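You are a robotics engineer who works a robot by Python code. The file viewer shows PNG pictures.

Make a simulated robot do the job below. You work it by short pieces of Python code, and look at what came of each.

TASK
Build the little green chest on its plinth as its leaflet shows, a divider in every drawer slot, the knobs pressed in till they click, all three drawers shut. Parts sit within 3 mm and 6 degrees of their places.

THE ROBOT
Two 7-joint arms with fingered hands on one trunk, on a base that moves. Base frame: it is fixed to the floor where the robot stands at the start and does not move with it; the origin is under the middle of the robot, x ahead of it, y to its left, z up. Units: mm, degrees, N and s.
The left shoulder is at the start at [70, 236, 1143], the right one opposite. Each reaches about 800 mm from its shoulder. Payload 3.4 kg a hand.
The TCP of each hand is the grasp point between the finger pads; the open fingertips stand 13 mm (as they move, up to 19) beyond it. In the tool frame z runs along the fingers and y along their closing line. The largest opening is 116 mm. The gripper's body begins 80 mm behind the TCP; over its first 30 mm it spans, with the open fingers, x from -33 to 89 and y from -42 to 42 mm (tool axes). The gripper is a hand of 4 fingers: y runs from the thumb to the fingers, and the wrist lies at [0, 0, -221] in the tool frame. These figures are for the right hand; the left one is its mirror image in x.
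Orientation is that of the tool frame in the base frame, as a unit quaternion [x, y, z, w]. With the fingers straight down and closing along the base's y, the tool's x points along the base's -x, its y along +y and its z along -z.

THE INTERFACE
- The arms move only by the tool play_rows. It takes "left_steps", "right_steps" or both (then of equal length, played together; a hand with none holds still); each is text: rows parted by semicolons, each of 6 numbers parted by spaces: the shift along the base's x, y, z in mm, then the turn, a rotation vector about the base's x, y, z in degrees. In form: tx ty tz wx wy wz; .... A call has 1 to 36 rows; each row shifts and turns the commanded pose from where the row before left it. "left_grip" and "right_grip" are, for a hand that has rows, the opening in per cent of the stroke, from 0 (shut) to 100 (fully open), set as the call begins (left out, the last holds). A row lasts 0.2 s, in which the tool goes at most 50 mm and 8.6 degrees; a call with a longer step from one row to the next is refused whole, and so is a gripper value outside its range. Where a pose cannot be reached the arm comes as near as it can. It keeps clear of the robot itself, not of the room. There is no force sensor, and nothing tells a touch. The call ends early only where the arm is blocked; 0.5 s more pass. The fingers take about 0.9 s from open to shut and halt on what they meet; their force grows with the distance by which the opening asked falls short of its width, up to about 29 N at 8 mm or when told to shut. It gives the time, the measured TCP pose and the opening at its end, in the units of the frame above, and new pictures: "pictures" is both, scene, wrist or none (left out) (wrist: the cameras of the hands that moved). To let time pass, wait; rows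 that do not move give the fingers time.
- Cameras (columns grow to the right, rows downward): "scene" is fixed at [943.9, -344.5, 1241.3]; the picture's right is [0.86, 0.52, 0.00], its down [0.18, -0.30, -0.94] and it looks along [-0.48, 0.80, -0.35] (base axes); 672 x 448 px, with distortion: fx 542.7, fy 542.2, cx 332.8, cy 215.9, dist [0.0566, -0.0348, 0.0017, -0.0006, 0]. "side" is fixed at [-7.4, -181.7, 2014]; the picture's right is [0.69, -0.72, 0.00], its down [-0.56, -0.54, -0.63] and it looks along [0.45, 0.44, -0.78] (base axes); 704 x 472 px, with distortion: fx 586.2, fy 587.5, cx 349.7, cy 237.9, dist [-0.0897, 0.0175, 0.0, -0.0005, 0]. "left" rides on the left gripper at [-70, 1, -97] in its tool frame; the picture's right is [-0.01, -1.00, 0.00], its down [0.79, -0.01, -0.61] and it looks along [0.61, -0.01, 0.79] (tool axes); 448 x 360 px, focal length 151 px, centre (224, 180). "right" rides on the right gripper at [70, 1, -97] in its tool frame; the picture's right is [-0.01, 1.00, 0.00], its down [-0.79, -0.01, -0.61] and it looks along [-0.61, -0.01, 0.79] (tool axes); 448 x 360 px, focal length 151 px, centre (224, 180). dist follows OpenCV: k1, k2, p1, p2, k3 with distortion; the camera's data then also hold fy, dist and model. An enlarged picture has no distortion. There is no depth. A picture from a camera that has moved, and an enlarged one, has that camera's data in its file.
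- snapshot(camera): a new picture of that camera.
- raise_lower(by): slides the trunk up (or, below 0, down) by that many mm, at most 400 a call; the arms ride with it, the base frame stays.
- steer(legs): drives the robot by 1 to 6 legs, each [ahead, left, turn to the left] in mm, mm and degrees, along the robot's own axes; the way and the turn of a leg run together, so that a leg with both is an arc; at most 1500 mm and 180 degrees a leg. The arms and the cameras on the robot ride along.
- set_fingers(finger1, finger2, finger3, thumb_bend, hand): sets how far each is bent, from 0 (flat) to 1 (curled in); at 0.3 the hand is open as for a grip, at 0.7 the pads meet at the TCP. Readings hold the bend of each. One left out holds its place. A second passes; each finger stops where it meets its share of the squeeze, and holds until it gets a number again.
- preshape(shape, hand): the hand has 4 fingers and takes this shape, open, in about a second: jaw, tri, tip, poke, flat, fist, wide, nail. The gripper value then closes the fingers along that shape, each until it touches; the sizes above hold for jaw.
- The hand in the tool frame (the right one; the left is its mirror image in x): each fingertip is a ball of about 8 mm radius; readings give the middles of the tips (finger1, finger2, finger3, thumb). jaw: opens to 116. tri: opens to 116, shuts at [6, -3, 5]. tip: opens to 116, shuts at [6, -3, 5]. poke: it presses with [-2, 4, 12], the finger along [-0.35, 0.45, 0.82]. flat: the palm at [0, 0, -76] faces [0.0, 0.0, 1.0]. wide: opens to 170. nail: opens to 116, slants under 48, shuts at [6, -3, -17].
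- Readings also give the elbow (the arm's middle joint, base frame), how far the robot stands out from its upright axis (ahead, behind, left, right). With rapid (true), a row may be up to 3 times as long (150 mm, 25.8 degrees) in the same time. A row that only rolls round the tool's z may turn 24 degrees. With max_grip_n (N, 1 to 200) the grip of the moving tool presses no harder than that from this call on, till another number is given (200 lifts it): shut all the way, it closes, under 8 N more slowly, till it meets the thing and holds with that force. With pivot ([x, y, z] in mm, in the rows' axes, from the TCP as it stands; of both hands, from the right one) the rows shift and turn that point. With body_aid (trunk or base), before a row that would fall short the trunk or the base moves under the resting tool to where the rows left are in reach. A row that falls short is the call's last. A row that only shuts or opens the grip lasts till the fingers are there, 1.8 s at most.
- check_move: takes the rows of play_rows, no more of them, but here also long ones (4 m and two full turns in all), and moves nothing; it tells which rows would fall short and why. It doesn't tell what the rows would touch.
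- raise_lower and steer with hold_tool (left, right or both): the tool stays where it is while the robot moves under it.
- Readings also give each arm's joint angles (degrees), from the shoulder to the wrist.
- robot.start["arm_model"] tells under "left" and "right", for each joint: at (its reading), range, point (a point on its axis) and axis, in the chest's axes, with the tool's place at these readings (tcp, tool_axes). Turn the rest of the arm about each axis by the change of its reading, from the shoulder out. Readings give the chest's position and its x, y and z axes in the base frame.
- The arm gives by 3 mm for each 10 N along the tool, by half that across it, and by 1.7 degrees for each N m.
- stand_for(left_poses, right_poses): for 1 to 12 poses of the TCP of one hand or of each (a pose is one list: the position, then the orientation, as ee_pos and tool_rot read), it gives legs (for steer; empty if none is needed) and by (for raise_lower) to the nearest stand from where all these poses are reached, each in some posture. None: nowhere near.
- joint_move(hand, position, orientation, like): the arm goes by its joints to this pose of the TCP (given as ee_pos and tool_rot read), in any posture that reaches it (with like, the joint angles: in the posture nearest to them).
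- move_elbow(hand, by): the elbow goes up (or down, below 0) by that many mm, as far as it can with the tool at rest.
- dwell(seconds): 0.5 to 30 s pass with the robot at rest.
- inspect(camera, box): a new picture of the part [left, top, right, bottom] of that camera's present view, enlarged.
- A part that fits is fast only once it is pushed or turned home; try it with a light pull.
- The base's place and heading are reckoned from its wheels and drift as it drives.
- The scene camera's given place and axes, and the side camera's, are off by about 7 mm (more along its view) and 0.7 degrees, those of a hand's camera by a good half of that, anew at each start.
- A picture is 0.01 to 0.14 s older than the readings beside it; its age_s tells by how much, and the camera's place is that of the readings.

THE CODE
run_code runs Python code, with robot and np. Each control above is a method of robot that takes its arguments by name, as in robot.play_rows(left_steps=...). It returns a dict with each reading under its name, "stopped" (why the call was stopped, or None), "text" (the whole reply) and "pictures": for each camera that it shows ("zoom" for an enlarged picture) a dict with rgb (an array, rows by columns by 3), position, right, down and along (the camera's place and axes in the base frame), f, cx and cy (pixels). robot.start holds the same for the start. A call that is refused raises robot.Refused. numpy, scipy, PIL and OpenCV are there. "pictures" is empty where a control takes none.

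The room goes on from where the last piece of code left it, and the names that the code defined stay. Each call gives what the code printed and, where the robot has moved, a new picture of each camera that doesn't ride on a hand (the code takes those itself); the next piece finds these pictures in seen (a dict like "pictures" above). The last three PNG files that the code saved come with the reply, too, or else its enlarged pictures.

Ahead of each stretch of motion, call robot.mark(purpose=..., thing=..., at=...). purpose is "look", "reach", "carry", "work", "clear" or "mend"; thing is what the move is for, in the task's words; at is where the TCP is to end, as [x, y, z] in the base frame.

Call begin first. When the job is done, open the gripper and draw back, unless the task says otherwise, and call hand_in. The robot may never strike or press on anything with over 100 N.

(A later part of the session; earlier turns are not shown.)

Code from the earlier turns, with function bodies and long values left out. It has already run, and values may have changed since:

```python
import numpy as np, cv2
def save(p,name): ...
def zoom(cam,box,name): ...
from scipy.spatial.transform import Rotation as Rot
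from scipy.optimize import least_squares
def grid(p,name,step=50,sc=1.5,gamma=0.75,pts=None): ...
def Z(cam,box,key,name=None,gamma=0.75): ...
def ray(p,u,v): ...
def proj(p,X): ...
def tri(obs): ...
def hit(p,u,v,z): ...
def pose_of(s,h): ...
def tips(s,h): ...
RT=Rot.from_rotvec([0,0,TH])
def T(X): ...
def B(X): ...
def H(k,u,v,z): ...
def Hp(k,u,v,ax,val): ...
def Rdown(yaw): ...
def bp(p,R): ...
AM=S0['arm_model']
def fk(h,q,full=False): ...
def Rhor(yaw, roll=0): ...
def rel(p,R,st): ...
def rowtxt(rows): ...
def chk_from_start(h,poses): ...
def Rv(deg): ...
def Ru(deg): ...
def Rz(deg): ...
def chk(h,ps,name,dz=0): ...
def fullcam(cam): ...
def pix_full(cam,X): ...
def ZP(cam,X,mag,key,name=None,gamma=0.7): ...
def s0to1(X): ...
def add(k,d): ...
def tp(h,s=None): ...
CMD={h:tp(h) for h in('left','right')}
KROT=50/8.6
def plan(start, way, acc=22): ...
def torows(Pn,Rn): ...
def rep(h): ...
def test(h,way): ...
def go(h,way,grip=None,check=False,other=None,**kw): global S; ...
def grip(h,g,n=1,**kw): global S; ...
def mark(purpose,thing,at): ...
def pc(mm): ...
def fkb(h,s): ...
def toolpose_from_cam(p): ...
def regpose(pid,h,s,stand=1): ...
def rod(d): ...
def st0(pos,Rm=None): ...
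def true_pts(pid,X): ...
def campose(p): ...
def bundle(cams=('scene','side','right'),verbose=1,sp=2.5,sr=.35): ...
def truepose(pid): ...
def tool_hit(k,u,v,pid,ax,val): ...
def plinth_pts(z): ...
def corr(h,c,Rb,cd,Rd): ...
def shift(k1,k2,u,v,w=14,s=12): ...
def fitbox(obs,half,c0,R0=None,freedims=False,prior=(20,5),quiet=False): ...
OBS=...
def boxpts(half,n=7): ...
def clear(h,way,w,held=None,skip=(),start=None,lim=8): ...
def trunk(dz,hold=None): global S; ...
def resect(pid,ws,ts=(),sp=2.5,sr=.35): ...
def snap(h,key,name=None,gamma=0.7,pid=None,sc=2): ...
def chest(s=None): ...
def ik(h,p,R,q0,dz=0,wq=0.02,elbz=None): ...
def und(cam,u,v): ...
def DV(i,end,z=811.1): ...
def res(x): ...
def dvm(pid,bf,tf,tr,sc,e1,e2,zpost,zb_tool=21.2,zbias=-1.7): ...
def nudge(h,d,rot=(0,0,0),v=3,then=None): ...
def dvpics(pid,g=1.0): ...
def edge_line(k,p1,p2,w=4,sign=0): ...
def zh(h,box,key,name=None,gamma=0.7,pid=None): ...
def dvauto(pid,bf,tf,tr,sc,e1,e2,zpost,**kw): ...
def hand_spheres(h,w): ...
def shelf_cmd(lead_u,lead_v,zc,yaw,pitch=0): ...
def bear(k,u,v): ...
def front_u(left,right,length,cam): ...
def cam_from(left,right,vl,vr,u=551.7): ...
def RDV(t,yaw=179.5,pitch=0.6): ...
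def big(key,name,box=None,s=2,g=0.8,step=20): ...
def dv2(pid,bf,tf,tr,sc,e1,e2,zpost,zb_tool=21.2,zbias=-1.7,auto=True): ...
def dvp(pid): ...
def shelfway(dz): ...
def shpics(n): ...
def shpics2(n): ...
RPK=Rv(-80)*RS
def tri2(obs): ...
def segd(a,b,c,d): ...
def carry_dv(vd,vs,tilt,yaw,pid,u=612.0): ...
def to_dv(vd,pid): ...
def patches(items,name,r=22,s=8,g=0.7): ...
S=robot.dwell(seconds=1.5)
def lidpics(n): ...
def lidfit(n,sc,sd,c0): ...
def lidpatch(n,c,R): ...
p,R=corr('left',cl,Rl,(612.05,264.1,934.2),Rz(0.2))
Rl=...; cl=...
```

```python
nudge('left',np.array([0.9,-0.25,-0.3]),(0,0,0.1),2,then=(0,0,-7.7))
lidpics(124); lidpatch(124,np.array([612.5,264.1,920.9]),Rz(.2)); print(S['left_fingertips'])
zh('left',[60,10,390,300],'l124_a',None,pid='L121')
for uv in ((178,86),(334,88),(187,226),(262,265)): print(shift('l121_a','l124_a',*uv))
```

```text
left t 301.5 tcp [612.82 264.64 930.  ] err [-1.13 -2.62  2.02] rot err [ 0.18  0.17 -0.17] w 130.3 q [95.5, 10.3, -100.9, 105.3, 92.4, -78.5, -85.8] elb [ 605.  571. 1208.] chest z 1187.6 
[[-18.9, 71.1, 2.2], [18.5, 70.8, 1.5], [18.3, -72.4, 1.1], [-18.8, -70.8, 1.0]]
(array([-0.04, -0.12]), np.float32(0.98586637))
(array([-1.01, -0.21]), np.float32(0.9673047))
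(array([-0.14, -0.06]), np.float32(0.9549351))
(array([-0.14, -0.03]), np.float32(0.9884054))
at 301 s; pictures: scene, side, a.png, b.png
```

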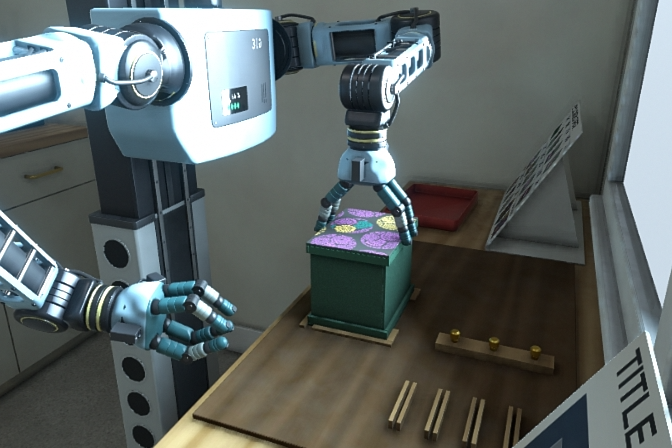

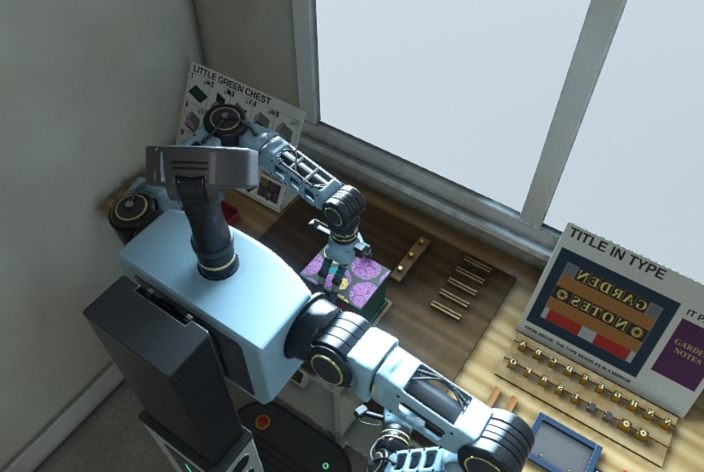

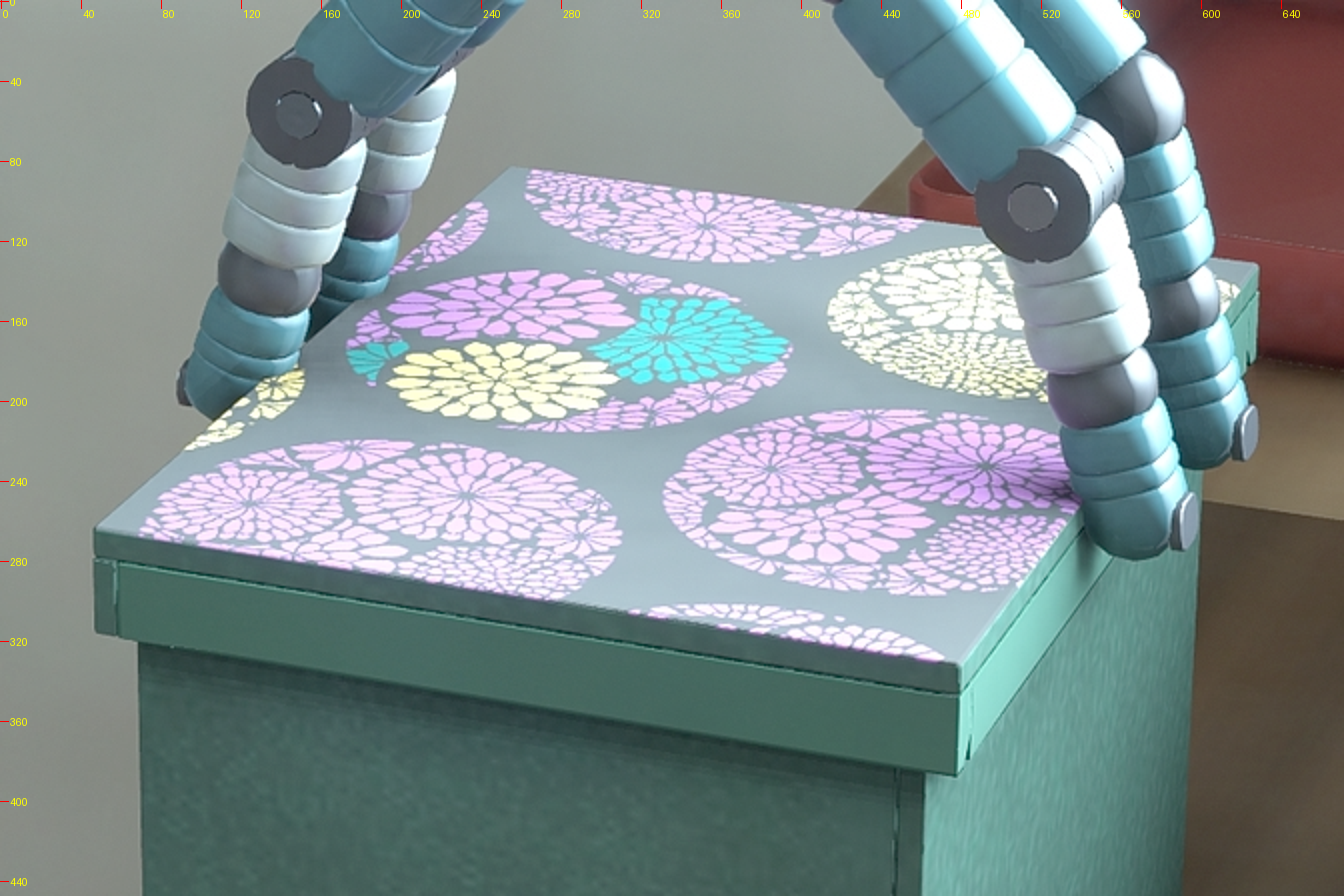

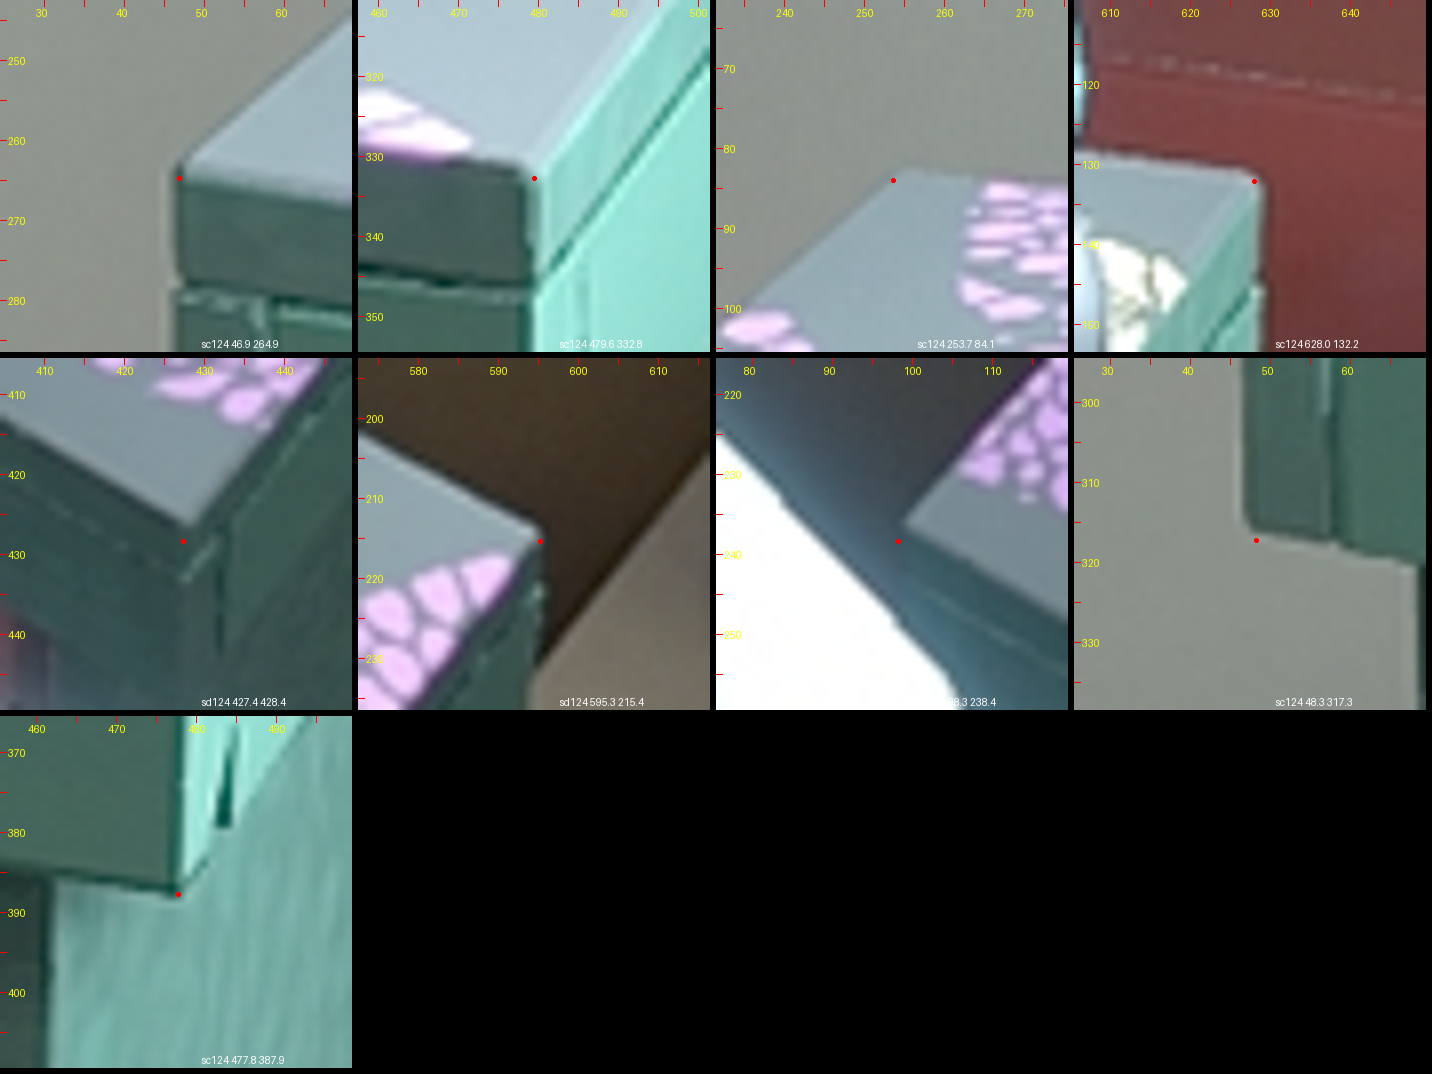

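```python
cl,Rl=lidfit(124,[(46.3,263.5),(479.3,332),(254.5,82.3),(629,131.3),(47,316.3),(478,388)],[(428.3,427.2),(595.7,214),(98.8,236.3)],(612,264,921))
mark('work','lid',(614,267,925.5))
nudge('left',np.array([0,0,-2.8]),v=2.5)
lidpics(125); lidpatch(125,np.array([612.5,264.1,920.9]),Rz(.2)); print(S['left_fingertips'])
for uv in ((60,265),(470,335),(260,90),(352,113),(240,192)): print(shift('sc124','sc125',*uv))
```

```text
centre [612.7  263.81 921.46] rot [0.08 0.1  0.11] dims [130.  168.   16.6] res [[1, 0], [0, 0], [0, 0], [0, 0], [1, 0], [0, -1], [0, 1], [1, 1], [0, 1]]
   (array([547.94, 179.52, 929.91]), [[0.5, -0.4], [0.0, 0.5]])
   (array([677.94, 180.24, 929.68]), [[0.7, -0.6], [0.0, 0.6]])
   (array([547.63, 347.84, 930.03]), [[0.4, -0.3], [0.0, 0.4]])
[[547.9, 179.7, 913.2], [677.9, 180.0, 912.9], [547.5, 347.7, 913.4], [677.5, 348.0, 913.2]]
left t 302.1 tcp [612.63 264.68 929.6 ] err [-1.32 -2.59  4.42] rot err [ 0.18  0.17 -0.17] w 130.3 q [95.4, 10.3, -101.0, 105.3, 92.3, -78.4, -85.8] elb [ 605.  571. 1208.] chest z 1187.7 
[[-18.9, 71.1, 2.2], [18.5, 70.8, 1.5], [18.3, -72.4, 1.1], [-18.4, -72.6, 0.5]]
(array([-0.15,  0.69]), np.float32(0.9737525))
(array([-0.53,  0.11]), np.float32(0.9507027))
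(array([-0.16,  0.58]), np.float32(0.91283756))
(array([-0.27,  0.29]), np.float32(0.8291515))
(array([-0.26,  0.57]), np.float32(0.8204213))
at 302 s; pictures: scene, side, a.png, b.png
```

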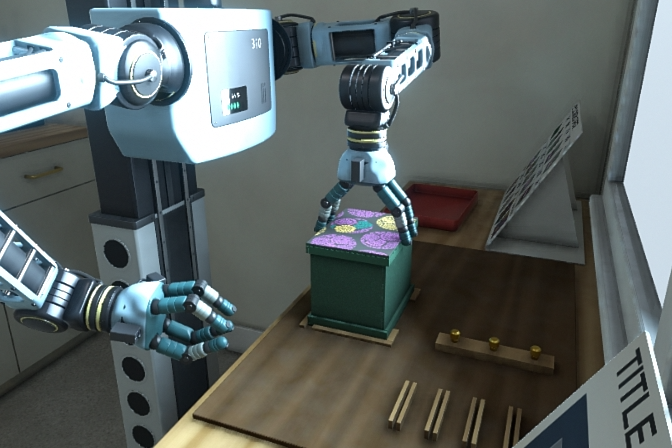

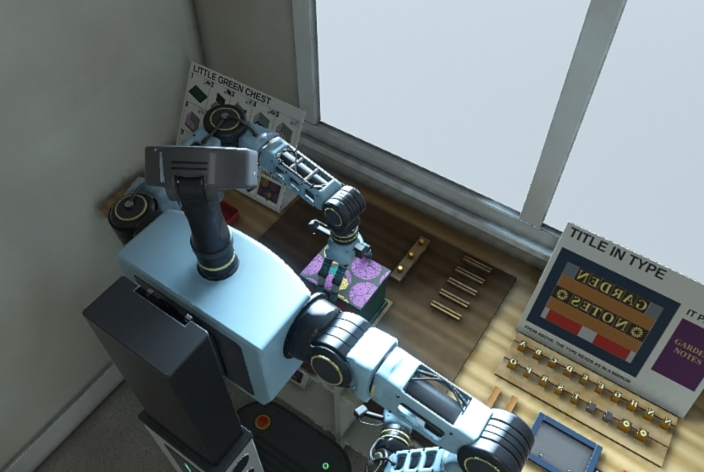

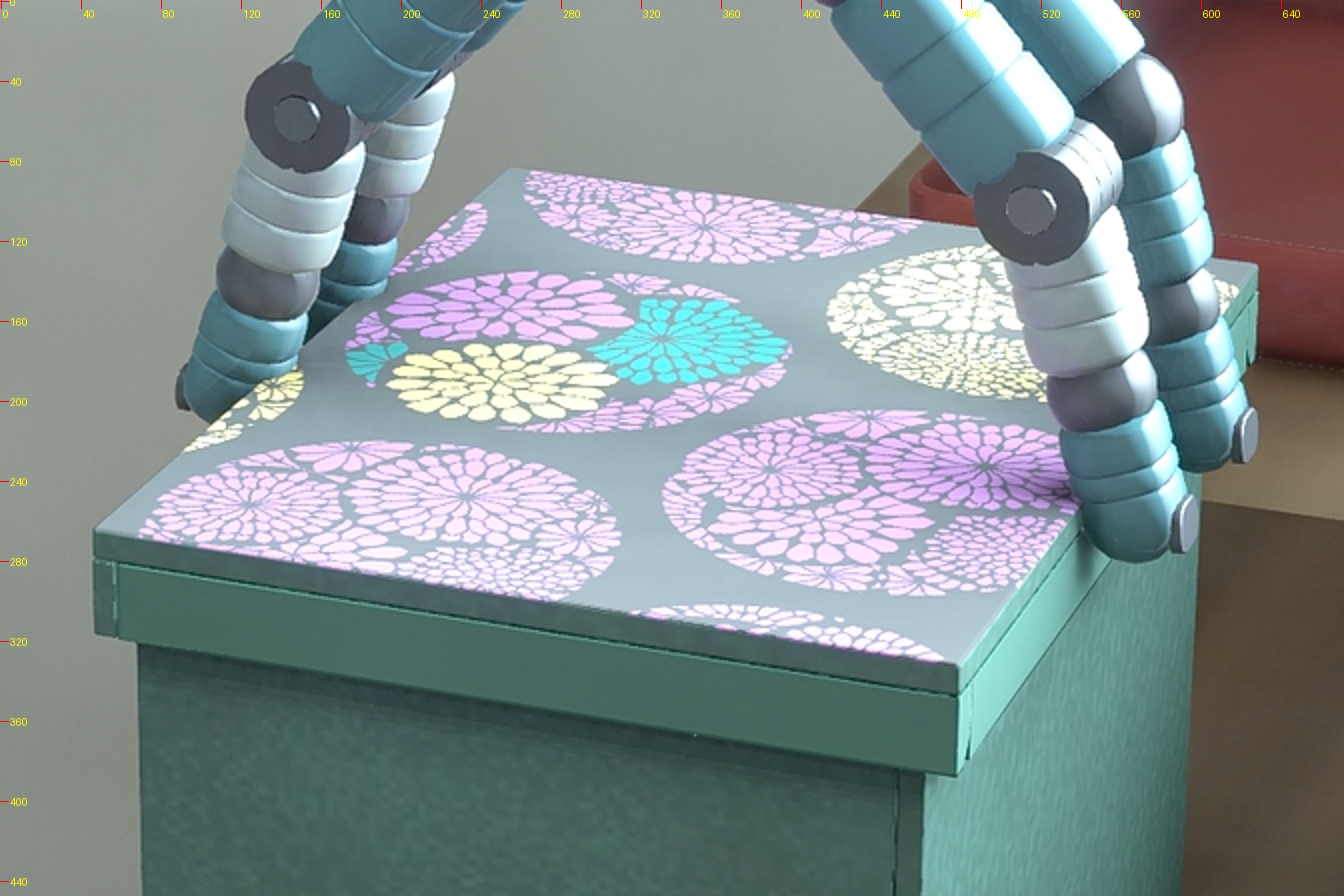

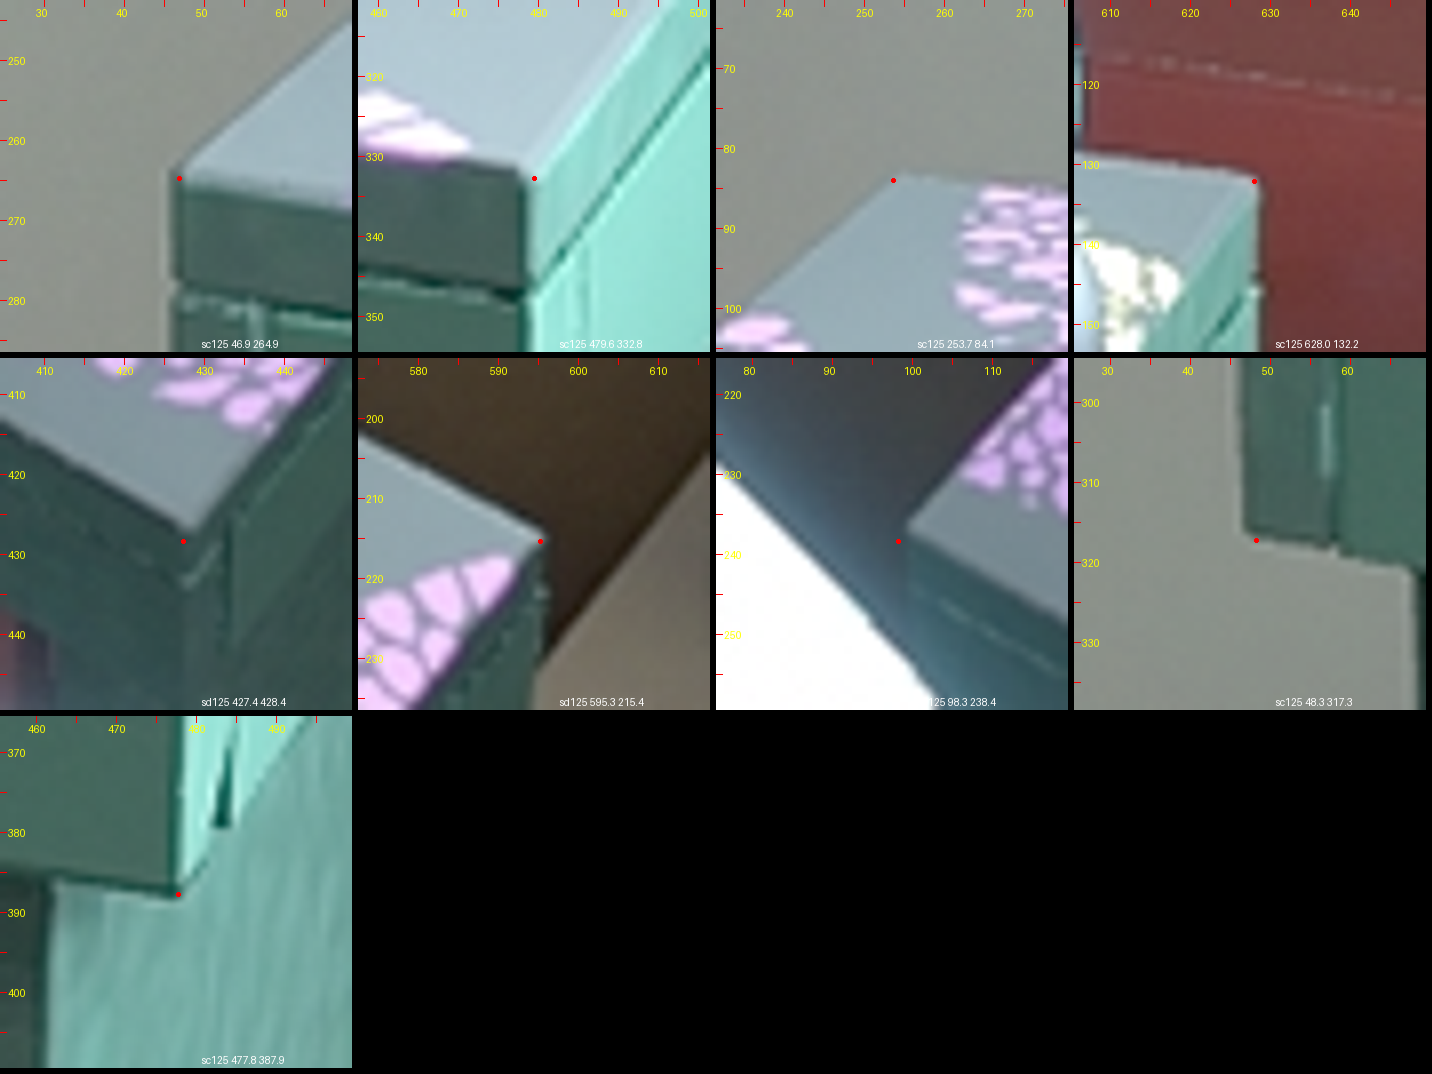

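```python
OBS['lidOn']=([547.5,179.6,913],[678,348,929.8]); OBS['knobs']=([760,194,786],[897,213,800])
for i,u in enumerate((773.8,829.2,884.2)): OBS['kn%d'%i]=([u-6.8,196.8,799],[u+6.8,210.6,814.8])
RK=Rv(-8)*Rdown(180); RI=Rz(0.2)*Rv(-90)*RK
PIN=np.array([-19,0,4.7])
def tcp_for(pin,R): return np.array(pin,float)-R.apply(PIN)
def Rp_(a): return Rv(-a)*RK
kp=np.array([884.2,204,810.3]); print(tcp_for(kp,RK), tcp_for((543.4,263.8,818.7),RI))
q=np.array(S['right_joint angles'])
for nm,p,R in (('pick',tcp_for(kp,RK),RK),('ins',tcp_for((520,263.8,818.7),RI),RI),('insR',tcp_for((520,263.8,895),RI),RI)):
    for q0 in (q,np.array([35,39,-36,69,72,-81,9.]),np.array([35,39,-36,69,72,-81,99.]),np.array([-4,25,-85,74,-115,-77,50.])):
        a,e,el=ik('right',B(p),RT*R,q0); print(nm,a,e,T(el).round(0))
print(AM['right']['range'])
```

```text
[902.36 204.   817.6 ] [536.1  263.77 836.86]
pick [ 67. -23. -40.  13.  25. -72. 113.] 3.0 [ 589.  101. 1111.]
pick [ 69. -22. -57.  12.  43. -71. 115.] 3.0 [ 589.  103. 1116.]
pick [ 69. -22. -60.  12.  46. -71. 115.] 3.0 [ 589.  103. 1115.]
pick [  72.  -21.  -86.   12. -107.   68.  -64.] 2.9 [ 590.  102. 1116.]
ins [   4.   14. -110.   99.  -90. -100.  172.] 51.8 [344. -27. 915.]
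ins [-34.  10. -64.  87.  43.  71.  29.] 0.0 [195.  15. 953.]
ins [-42.   5. -54.  87.  30.  66.  36.] 0.0 [170.  39. 972.]
ins [   4.   14. -110.   99.  -90. -100.  172.] 51.8 [344. -27. 915.]
insR [  14.   12. -118.  108.  -90. -109.  172.] 16.9 [386. -23. 919.]
insR [-40.  14. -67. 105.  43.  65.  18.] 0.0 [170.  -1. 971.]
insR [-51.   9. -56. 105.  29.  58.  28.] 0.0 [ 138.   29. 1001.]
insR [  14.   12. -118.  108.  -90. -109.  172.] 16.9 [386. -23. 919.]
[[-66.0, 170.0], [-23.0, 147.0], [-147.0, 147.0], [2.0, 144.0], [-164.0, 164.0], [-115.0, 115.0], [-172.0, 172.0]]
at 302 s; pictures: none, as the robot has not moved
```

```python
RK=Rv(-12)*Rdown(180); RI=Rz(0.2)*Rv(-90)*RK
pk=tcp_for(kp,RK); pi_=tcp_for((515,263.8,818.7),RI); print(pk,pi_)
qa,e,el=ik('right',B(pk),RT*RK,np.array([60,0,-50,35,60,-75,110.])); print(qa,e,T(el))
qb,e,el=ik('right',B(pi_),RT*RI,np.array([-10,20,-85,87,60,75,29.])); print(qb,e,T(el))
w1=[((680,70,915),Rv(-50)*Rdown(-125),48,60),(pk+[-10,-8,62],RK,48,20),(pk+[0,0,18],RK,25),(pk,RK,12)]
test('right',w1); clear('right',w1,22,lim=15)
def w2(zh,mid):
    pi_=tcp_for((515,263.8,zh),RI)
    return [(pk+[0,0,25],RK,16,8)]+mid+[(pi_,RI,30)]
mids={'a':[((800,130,875),Rp_(35),48,50),((640,105,870),Rp_(80),48,50),((512,130,850),RI,48,35)],
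      'b':[((820,150,885),Rp_(50),48,50),((660,105,880),Rp_(90),48,50),((512,130,850),RI,48,35)],
      'c':[((780,120,875),Rp_(20),48,50),((640,100,870),Rp_(60),48,50),((512,130,850),RI,48,35)]}
for k,m in mids.items():
    print(k,end=' '); test('right',w1+w2(818.7,m))
```

```text
[901.81 204.   818.85] [506.45 263.77 836.31]
[ 64. -13. -64.  32.  44. -74. 123.] 0.0 [ 589.85   62.5  1085.  ]
[-17.  13. -84.  83.  58.  86.  23.] 0.0 [256.16  -7.49 926.  ]
19 rows
right hand would fall short: row 4, 5, 6, 7, 8, 9, 10 (row 4: joint 4 at its end (1 is at the shoulder); short by 19.0 mm and 5.0 degrees; another posture of the arm reaches the last pose; with body_aid the robot looks for a place from which the rows are in reach)
19 rows; close: ['hand-knobs 5.2 @100%', 'hand-kn2 3.5 @100%']
a 37 rows
right hand would fall short: row 4, 5, 6, 7, 8, 9, 10, 27, 28, 29, 30, 31, 32 (row 4: joint 4 at its end (1 is at the shoulder); short by 20.0 mm and 6.0 degrees; another posture of the arm reaches the last pose; with body_aid the robot looks for a place from which the rows are in reach)
b 39 rows
right hand would fall short: row 4, 5, 6, 7, 8, 9, 10, 11, 12, 13, 14, 15, 28, 29, 30, 31, 32, 33, 34, 35, 36 (row 4: joint 4 at its end (1 is at the shoulder); short by 20.0 mm and 5.0 degrees; another posture of the arm reaches the last pose; with body_aid the robot looks for a place from which the rows are in reach)
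c 36 rows
right hand would fall short: row 4, 5, 6, 7, 8, 9, 10, 26, 27, 28, 29, 30, 31 (row 4: joint 4 at its end (1 is at the shoulder); short by 20.0 mm and 6.0 degrees; another posture of the arm reaches the last pose; with body_aid the robot looks for a place from which the rows are in reach)
at 302 s; pictures: scene, side
```

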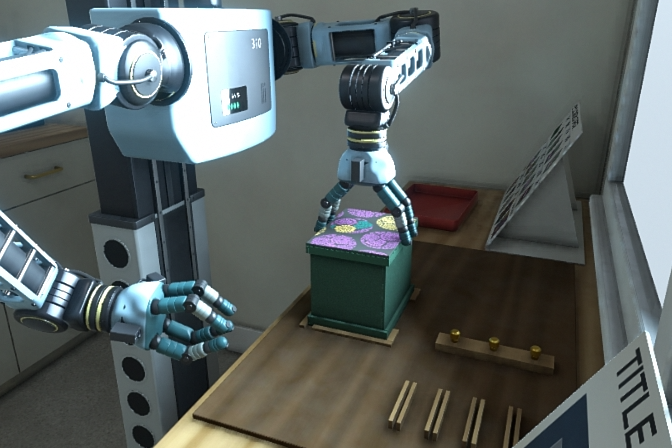

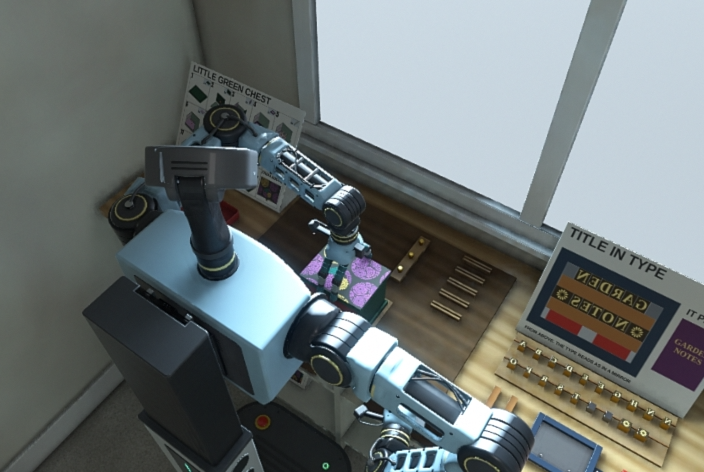

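```python
import inspect as _ins
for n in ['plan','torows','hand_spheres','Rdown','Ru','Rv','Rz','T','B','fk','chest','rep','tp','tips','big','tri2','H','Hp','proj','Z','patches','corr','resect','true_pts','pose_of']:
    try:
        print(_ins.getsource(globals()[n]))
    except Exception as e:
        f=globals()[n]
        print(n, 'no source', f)
print(OBS)
print(S['text'])
print(PIN,kp,RK.as_matrix(),RI.as_matrix())
```

```text
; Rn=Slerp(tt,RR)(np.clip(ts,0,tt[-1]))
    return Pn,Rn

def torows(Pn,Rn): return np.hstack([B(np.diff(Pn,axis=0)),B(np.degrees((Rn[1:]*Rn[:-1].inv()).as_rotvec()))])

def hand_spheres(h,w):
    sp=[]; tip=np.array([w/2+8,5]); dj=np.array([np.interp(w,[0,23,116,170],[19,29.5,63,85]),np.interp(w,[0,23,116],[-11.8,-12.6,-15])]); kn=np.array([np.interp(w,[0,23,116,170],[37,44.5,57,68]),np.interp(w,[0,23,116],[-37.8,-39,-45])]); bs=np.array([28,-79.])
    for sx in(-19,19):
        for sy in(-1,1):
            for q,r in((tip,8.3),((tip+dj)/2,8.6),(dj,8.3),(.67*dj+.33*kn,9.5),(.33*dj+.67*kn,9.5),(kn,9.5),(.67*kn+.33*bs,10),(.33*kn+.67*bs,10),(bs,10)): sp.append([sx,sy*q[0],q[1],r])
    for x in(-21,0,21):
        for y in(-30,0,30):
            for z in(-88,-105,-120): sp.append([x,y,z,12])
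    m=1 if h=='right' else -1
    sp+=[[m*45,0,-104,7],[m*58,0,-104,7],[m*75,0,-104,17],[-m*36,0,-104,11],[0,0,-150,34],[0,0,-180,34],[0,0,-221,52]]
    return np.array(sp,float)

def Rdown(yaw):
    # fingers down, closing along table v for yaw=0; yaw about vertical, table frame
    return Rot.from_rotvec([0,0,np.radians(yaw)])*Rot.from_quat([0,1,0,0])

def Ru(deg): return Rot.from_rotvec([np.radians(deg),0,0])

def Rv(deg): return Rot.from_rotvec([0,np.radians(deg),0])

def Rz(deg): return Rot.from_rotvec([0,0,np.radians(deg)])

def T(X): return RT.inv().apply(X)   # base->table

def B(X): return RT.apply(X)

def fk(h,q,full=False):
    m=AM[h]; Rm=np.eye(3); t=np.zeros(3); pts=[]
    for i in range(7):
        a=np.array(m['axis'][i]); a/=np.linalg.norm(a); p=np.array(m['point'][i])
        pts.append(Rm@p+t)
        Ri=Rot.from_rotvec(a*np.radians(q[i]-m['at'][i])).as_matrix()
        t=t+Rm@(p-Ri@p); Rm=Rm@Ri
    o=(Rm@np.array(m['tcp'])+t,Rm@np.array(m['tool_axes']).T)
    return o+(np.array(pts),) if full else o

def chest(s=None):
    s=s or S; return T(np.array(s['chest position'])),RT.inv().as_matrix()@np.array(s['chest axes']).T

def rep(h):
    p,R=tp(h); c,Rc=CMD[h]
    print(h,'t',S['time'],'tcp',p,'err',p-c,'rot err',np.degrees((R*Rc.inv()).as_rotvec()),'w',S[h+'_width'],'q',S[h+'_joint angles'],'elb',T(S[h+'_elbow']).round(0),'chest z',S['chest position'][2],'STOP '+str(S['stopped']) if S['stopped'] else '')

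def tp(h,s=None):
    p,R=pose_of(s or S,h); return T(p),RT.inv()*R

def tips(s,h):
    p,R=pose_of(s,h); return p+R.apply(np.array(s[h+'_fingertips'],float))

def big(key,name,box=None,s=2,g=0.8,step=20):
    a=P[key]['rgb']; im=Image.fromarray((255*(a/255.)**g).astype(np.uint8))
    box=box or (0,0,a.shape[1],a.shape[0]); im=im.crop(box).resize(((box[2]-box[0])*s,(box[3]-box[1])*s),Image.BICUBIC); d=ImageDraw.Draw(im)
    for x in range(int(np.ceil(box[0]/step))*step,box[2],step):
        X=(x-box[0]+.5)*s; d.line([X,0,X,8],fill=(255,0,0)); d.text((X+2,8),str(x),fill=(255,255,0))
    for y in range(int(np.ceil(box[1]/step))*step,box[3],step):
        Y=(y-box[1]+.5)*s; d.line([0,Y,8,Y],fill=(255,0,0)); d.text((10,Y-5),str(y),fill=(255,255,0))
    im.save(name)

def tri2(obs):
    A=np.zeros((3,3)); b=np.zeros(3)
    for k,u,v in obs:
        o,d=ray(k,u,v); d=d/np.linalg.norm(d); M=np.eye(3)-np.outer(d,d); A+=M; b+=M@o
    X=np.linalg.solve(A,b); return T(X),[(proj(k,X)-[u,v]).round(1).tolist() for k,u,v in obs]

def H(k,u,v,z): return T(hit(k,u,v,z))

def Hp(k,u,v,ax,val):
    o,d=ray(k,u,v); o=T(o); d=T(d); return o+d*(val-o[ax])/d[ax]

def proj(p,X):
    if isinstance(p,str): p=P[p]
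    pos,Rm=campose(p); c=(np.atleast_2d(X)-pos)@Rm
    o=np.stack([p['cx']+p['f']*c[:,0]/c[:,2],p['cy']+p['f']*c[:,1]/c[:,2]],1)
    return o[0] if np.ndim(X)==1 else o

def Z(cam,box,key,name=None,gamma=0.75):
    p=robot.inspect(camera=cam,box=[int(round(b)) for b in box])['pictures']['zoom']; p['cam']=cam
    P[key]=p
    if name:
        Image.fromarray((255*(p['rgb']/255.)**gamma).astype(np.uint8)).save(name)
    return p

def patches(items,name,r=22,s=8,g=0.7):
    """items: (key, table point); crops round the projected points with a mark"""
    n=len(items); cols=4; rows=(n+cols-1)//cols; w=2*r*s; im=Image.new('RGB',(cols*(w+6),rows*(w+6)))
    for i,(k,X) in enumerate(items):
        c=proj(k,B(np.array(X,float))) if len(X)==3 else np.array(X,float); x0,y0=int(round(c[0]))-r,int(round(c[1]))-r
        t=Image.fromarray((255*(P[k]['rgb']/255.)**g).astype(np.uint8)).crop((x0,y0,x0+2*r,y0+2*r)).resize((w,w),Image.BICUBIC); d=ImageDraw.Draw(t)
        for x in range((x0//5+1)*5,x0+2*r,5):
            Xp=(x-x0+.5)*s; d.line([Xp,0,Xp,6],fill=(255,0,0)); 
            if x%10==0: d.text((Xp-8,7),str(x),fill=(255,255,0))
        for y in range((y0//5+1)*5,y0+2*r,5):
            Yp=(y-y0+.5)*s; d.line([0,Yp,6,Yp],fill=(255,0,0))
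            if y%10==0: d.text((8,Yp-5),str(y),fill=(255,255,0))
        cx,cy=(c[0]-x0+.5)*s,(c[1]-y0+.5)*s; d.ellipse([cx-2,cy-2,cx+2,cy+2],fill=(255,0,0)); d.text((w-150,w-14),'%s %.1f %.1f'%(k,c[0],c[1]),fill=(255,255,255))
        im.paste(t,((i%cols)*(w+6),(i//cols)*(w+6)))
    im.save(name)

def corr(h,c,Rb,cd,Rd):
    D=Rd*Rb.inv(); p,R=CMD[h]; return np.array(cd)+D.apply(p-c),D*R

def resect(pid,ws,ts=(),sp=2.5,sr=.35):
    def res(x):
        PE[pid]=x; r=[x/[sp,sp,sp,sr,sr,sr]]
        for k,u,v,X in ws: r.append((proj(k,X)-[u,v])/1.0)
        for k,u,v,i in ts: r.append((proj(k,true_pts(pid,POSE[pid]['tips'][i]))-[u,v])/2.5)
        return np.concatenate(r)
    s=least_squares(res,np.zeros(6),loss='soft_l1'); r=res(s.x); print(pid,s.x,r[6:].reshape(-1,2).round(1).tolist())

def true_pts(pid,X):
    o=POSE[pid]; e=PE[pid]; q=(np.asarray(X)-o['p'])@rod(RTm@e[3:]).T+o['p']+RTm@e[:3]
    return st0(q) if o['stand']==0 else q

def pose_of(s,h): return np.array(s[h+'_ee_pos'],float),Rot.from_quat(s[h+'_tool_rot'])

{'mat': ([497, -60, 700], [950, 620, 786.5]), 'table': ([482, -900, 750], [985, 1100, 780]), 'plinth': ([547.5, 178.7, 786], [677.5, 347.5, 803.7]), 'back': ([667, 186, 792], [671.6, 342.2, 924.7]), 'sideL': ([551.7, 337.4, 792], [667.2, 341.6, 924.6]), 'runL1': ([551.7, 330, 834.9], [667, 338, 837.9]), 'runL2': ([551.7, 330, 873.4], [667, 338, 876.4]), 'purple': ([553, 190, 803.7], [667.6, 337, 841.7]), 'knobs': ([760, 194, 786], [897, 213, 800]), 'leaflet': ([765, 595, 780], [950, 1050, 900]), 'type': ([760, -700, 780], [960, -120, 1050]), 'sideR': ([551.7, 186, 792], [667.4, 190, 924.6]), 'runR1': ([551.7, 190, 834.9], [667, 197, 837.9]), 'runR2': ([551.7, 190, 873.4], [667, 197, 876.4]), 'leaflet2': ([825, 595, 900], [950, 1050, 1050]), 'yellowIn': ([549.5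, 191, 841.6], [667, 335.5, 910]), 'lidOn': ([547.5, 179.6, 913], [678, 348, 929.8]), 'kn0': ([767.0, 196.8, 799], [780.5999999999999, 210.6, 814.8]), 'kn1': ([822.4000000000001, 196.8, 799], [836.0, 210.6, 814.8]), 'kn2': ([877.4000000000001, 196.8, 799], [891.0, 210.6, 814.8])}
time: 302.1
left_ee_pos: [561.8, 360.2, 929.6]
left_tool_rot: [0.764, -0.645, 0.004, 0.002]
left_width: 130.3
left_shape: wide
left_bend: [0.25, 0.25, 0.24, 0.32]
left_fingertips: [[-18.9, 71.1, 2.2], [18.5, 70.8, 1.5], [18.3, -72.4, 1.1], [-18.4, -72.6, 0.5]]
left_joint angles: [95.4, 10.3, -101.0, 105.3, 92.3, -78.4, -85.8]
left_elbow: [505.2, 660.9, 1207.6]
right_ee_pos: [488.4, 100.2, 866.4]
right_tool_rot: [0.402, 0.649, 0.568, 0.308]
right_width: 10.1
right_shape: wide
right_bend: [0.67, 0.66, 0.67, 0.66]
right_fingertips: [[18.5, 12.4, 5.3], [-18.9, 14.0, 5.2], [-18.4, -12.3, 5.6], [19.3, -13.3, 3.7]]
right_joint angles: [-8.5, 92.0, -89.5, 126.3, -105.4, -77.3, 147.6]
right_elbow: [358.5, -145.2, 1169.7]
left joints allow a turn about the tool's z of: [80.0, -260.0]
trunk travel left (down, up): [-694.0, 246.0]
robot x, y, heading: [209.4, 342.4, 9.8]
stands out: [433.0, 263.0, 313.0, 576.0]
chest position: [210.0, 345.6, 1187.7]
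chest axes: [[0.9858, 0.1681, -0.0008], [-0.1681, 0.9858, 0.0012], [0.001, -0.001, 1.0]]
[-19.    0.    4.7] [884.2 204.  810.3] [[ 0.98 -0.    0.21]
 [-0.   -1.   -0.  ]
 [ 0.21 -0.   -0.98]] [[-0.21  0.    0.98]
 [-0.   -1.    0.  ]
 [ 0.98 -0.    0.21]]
at 302 s; pictures: none, as the robot has not moved
```

```python
ZP('scene',B(np.array([720,230,860.])),2.0,'s13a','s13a.png')
ZP('side',B(np.array([640,230,860.])),2.0,'s13b','s13b.png')
ZP('scene',B(np.array([829,204,805.])),6.0,'s13c','s13c.png')
```

```text
at 302 s; pictures: s13a.png, s13b.png, s13c.png
```

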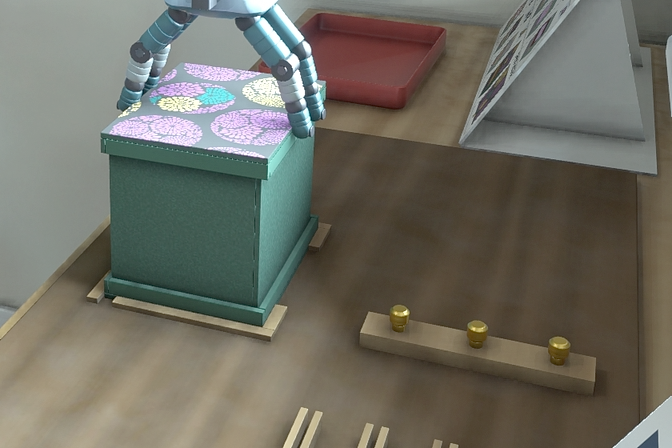

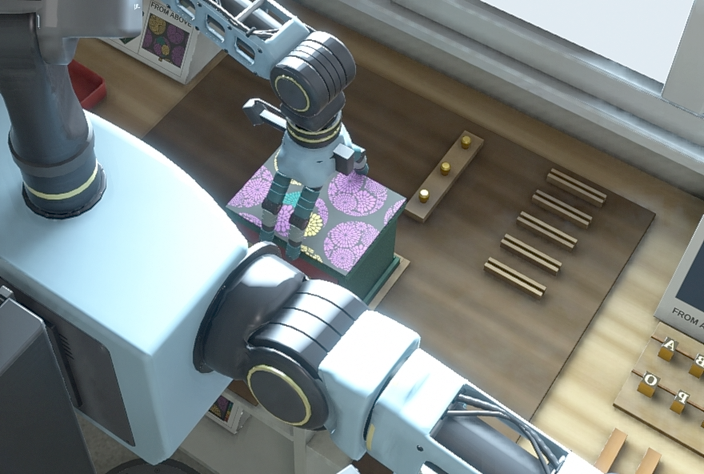

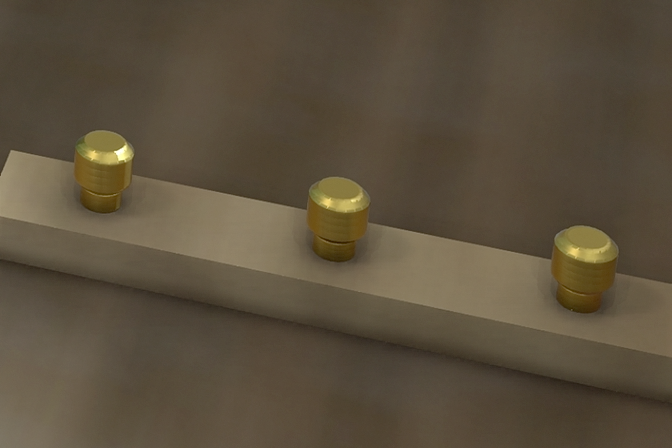

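```python
c0,A0=chest()
def fkT(h,q,dz=0):
    a,b,pts=fk(h,q,True); c,A=chest(); c=c+[0,0,dz]
    return c+A@a,Rot.from_matrix(A@b),c+pts@A.T
qn=np.array(S['right_joint angles']); p,R,pts=fkT('right',qn); print(p,tp('right')[0],pts.round(0))
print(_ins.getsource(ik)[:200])
# how do I call ik: table frame?
print(ik('right',tcp_for(kp,RK),RK,np.array([64,-13,-64,32,44,-74,123.])))
print(ik('right',tcp_for([515,264,818.7],RI),RI,np.array([-17,13,-84,83,58,86,23.])))
print(ik('right',tcp_for([515,264,818.7],RI),RI,np.array([-17,40,-84,83,-120,-86,-140.])))
print(AM['right']['range'])
```

```text
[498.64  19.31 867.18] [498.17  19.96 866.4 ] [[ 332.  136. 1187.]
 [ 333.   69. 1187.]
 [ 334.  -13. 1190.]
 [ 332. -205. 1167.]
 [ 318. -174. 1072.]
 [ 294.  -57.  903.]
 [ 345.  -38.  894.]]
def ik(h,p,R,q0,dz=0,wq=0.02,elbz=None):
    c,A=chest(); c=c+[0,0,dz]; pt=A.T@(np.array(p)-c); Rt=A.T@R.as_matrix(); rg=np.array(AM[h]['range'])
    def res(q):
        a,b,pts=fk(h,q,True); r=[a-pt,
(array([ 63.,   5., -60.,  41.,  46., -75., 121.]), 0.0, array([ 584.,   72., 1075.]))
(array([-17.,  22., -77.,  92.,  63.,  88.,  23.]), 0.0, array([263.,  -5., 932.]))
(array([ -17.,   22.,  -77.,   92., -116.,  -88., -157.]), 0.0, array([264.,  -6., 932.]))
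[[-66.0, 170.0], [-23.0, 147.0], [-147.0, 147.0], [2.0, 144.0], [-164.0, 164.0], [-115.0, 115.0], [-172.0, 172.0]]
at 302 s; pictures: none, as the robot has not moved
```

```python
def boxd(W,lo,hi):
    q=np.maximum(np.array(lo)-W,W-np.array(hi)); return np.linalg.norm(np.maximum(q,0),axis=-1)+np.minimum(q.max(-1),0)
CH=([547,179,786],[678,349,930])
LH=([670,235,915],[745,400,1100])   # left hand as backstop
spR=hand_spheres('right',13)
spR=np.vstack([spR,[[-19,0,22,5]]])
def clr(q,dz=0):
    p,R,pts=fkT('right',q,dz); W=p+R.apply(spR[:,:3]); r=spR[:,3]
    fa=np.array([pts[3]+(pts[5]-pts[3])*t for t in (0,.33,.66)]); W=np.vstack([W,fa]); r=np.r_[r,[55,55,55]]
    return np.array([(boxd(W,*CH)-r).min(),(boxd(W,[482,-900,700],[985,1100,816] if False else [985,1100,800])-r).min(),(boxd(W,*LH)-r).min()])
def optpath(qa,qb,N=12,dz=0,m=30,init=None):
    ts=np.linspace(0,1,N+1)[:,None]; Q0=qa+(qb-qa)*ts if init is None else init
    rg=np.array(AM['right']['range']); w=np.array([1,1,.7,1,.5,.5,.4])
    def res(x):
        Q=np.vstack([qa,x.reshape(-1,7),qb]); r=[(np.diff(Q,axis=0)*w).ravel()*.5,(np.diff(Q,2,axis=0)*w).ravel()*1.5]
        Ps=np.array([fkT('right',q,dz)[0] for q in Q]); r.append(np.diff(Ps,axis=0).ravel()*.08); r.append(np.diff(Ps,2,axis=0).ravel()*.2)
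        for i,q in enumerate(Q[1:-1]):
            mm=min(m,12+12*min(i+1,N-1-i)); r.append(np.maximum(0,mm-clr(q,dz))*1.5)
        return np.concatenate(r)
    s=least_squares(res,np.clip(Q0[1:-1],rg[:,0]+6,rg[:,1]-6).ravel(),bounds=(np.tile(rg[:,0]+5,N-1),np.tile(rg[:,1]-5,N-1)),max_nfev=40)
    return np.vstack([qa,s.x.reshape(-1,7),qb])
def showQ(Q,dz=0):
    for q in Q:
        p,R,pts=fkT('right',q,dz); M=R.as_matrix(); print(q.round(0),'tcp',p.round(0),'z',M[:,2].round(2),'x',M[:,0].round(2),'elb',pts[3].round(0),'clr',clr(q,dz).round(0))
import time
qa=ik('right',tcp_for(kp+[0,0,30],RK),RK,np.array([64,5,-60,41,46,-75,121.]))[0]
qb=ik('right',tcp_for([500,250,822],RI),RI,np.array([-17,30,-77,92,63,88,23.]))[0]
t0=time.time(); Q=optpath(qa,qb); print(time.time()-t0); showQ(Q)
```

```text
8.689120769500732
[ 64.   7. -59.  46.  47. -80. 123.] tcp [899. 207. 846.] z [ 0.2   0.01 -0.98] x [ 0.98 -0.01  0.2 ] elb [ 586.   62. 1080.] clr [106.  16.  26.]
[ 58.   9. -60.  51.  18. -60.  84.] tcp [975. 183. 852.] z [ 0.64 -0.12 -0.76] x [0.52 0.8  0.31] elb [ 572.   54. 1053.] clr [67. 25. 23.]
[ 53.  13. -60.  54.  -6. -39.  49.] tcp [1017.  184.  884.] z [ 0.9  -0.01 -0.44] x [-0.12  0.96 -0.26] elb [ 558.   36. 1034.] clr [42. 51. 36.]
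[ 51.  19. -57.  57. -16. -14.  20.] tcp [1028.  201.  931.] z [ 0.94  0.28 -0.21] x [-0.34  0.6  -0.72] elb [ 550.    7. 1031.] clr [64. 82. 70.]
[ 49.  24. -55.  61.  -8.  12.  -0.] tcp [988. 244. 982.] z [0.78 0.62 0.01] x [-0.32  0.42 -0.85] elb [ 540.  -17. 1028.] clr [ 84. 100.  94.]
[ 40.  23. -59.  72.  17.  35. -12.] tcp [ 867.  331. 1013.] z [0.51 0.78 0.37] x [-0.48  0.61 -0.63] elb [513. -14. 997.] clr [27. 79. 16.]
[ 16.   9. -80.  92.  54.  50. -13.] tcp [ 610.  475. 1007.] z [0.58 0.57 0.58] x [-0.81  0.36  0.46] elb [415.  55. 925.] clr [13. 28. 55.]
[  2.   5. -91. 101.  69.  50.  -8.] tcp [ 485.  521. 1001.] z [0.68 0.63 0.38] x [-0.48 -0.01  0.88] elb [344.  76. 912.] clr [124. 123. 181.]
[ -5.   6. -95. 104.  73.  51.  -1.] tcp [439. 517. 981.] z [0.72 0.65 0.24] x [-0.2  -0.14  0.97] elb [305.  69. 914.] clr [147. 149. 227.]
[-10.  10. -94. 103.  71.  58.   7.] tcp [438. 480. 944.] z [0.81 0.57 0.15] x [-0.07 -0.17  0.98] elb [282.  50. 918.] clr [130. 116. 222.]
[-14.  15. -90. 101.  67.  68.  14.] tcp [455. 418. 902.] z [0.91 0.41 0.12] x [-0.05 -0.16  0.99] elb [268.  27. 923.] clr [ 91.  74. 193.]
[-16.  20. -85.  98.  64.  79.  19.] tcp [476. 338. 867.] z [0.97 0.2  0.14] x [-0.12 -0.11  0.99] elb [261.   3. 930.] clr [ 43.  37. 177.]
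[-18.  25. -78.  94.  63.  90.  24.] tcp [493. 247. 840.] z [0.98 0.   0.21] x [-0.21 -0.    0.98] elb [259. -21. 938.] clr [ 23.   8. 171.]
at 302 s; pictures: none, as the robot has not moved
```

```python
def testfull(h,way,start=None,n=36,pr=True):
    Pn,Rn=plan(start or CMD[h],way)
    ds=np.r_[0,np.cumsum(np.maximum(np.linalg.norm(np.diff(Pn,axis=0),axis=1),np.degrees((Rn[1:]*Rn[:-1].inv()).magnitude())*KROT))]
    if len(Pn)>n+1:
        idx=np.unique([np.abs(ds-x).argmin() for x in np.linspace(0,ds[-1],n+1)]); Pn,Rn=Pn[idx],Rn[idx]
    r=robot.check_move(**{h+'_steps':rowtxt(torows(Pn,Rn))})
    if pr: print(len(Pn)-1,'rows:',r['text'].split('\ntime')[0][:700])
    return r,Pn,Rn
pk=tcp_for(kp,RK)
w_in=[((700,40,880),Rv(30)*RPK,48,60),(pk+[-10,-20,45],RK,48,30),(pk,RK,10)]
r,Pn,Rn=testfull('right',w_in); print(r.keys()); print(r['text'])
clear('right',w_in,22)
```

```text
23 rows: every row is in reach
right fingertips at the last pose, as now bent (base frame): [[878.0, 338.0, 820.0], [841.0, 331.0, 812.0], [837.0, 358.0, 812.0], [873.0, 364.0, 821.0]]
dict_keys(['stopped', 'text', 'every row is in reach', 'right fingertips at the last pose, as now bent (base frame)', 'pictures'])
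every row is in reach
right fingertips at the last pose, as now bent (base frame): [[878.0, 338.0, 820.0], [841.0, 331.0, 812.0], [837.0, 358.0, 812.0], [873.0, 364.0, 821.0]]
23 rows; close: ['hand-knobs 5.2 @100%', 'hand-kn2 1.1 @96%']
at 302 s; pictures: scene, side
```

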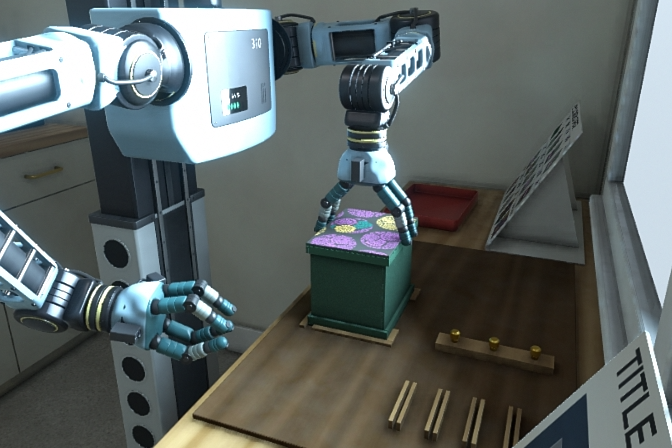

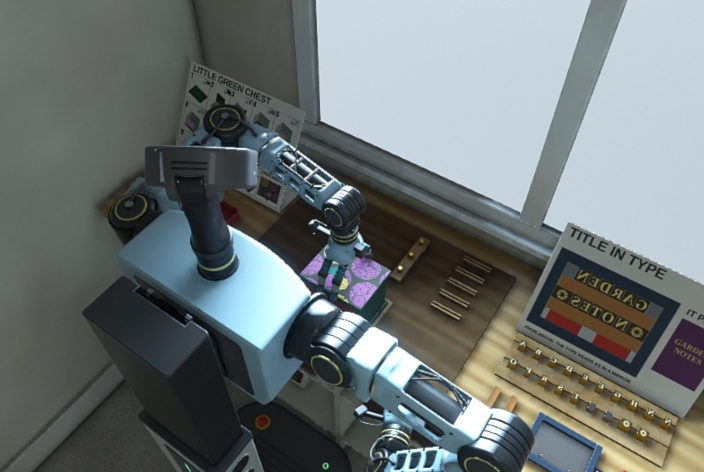

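```python
pre=tcp_for([515,264,818.7],RI)
def try_(name,w,head=w_in):
    r,Pn,Rn=testfull('right',list(head)+w,pr=False); t=r['text'].split('\nright fingertips')[0]
    print(name,'::',t[:420].replace('\n',' | '))
    clear('right',w,13,start=(head[-1][0],head[-1][1]),lim=15,skip=('kn2','knobs'))
    return t.startswith('every')
up=(pk+[0,0,25],RK,20,10)
c={}
c['A']=[up,((860,110,870),Rp_(60),48,60),((720,95,860),Rp_(85),48,60),((500,110,850),RI,48,50),((490,230,838),RI,48,30),(pre,RI,20)]
c['B']=[up,((880,120,890),Rp_(80),48,60),((720,95,860),Rp_(90),48,60),((500,110,850),RI,48,50),((490,230,838),RI,48,30),(pre,RI,20)]
c['C']=[up,((800,110,860),Rz(20)*Rp_(40),48,60),((660,100,850),Rz(25)*Rp_(70),48,60),((500,120,845),Rz(20)*RI,48,50),((490,230,838),RI,48,30),(pre,RI,20)]
c['D']=[up,((860,130,870),Rz(20)*Rp_(60),48,60),((720,100,860),Rz(15)*Rp_(85),48,60),((500,110,850),RI,48,50),((490,230,838),RI,48,30),(pre,RI,20)]
c['E']=[up,((800,100,860),Rz(-15)*Rp_(40),48,60),((660,80,850),Rz(-15)*Rp_(70),48,60),((500,110,845),RI,48,50),((490,230,838),RI,48,30),(pre,RI,20)]
for k,w in c.items(): try_(k,w)
```

```text
A :: right hand would fall short: row 28, 35 (row 28: the arm would meet the robot's body; short by 25.0 mm and 4.0 degrees; another posture of the arm reaches the last pose; with body_aid the robot looks for a place from which the rows are in reach)
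21 rows; close: ['hand-mat -0.3 @58%', 'hand-table 1.9 @60%', 'hand-lidOn 13.2 @39%']
B :: right hand would fall short: row 26, 27, 28, 29, 30, 31, 32, 33, 34, 35, 36 (row 26: the arm would meet the robot's body; short by 15.0 mm and 4.0 degrees; another posture of the arm reaches the last pose; with body_aid the robot looks for a place from which the rows are in reach)
24 rows; close: ['hand-mat -20.4 @62%', 'hand-table -16.7 @63%', 'hand-back -2.3 @39%', 'hand-sideR -2.1 @39%', 'hand-yellowIn 7.1 @41%', 'hand-lidOn -10.0 @38%']
C :: right hand would fall short: row 33 (row 33: the arm would meet the robot's body; short by 25.0 mm and 4.0 degrees; another posture of the arm reaches the last pose; with body_aid the robot looks for a place from which the rows are in reach)
19 rows; close: ['hand-mat 12.8 @66%']
D :: right hand would fall short: row 34 (row 34: the arm would meet the robot's body; short by 44.0 mm and 0.0 degrees; another posture of the arm reaches the last pose; with body_aid the robot looks for a place from which the rows are in reach)
22 rows; close: ['hand-mat -3.1 @59%', 'hand-table 0.2 @60%']
E :: right hand would fall short: row 27, 28, 29, 30, 31, 32, 33, 34 (row 27: joint 7 at its end (1 is at the shoulder); short by 18.0 mm and 3.0 degrees; another posture of the arm reaches the last pose; with body_aid the robot looks for a place from which the rows are in reach)
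19 rows; close: ['hand-mat 14.6 @64%', 'hand-sideR -2.7 @46%', 'hand-yellowIn 7.8 @47%', 'hand-lidOn -11.5 @46%']
at 302 s; pictures: scene, side
```

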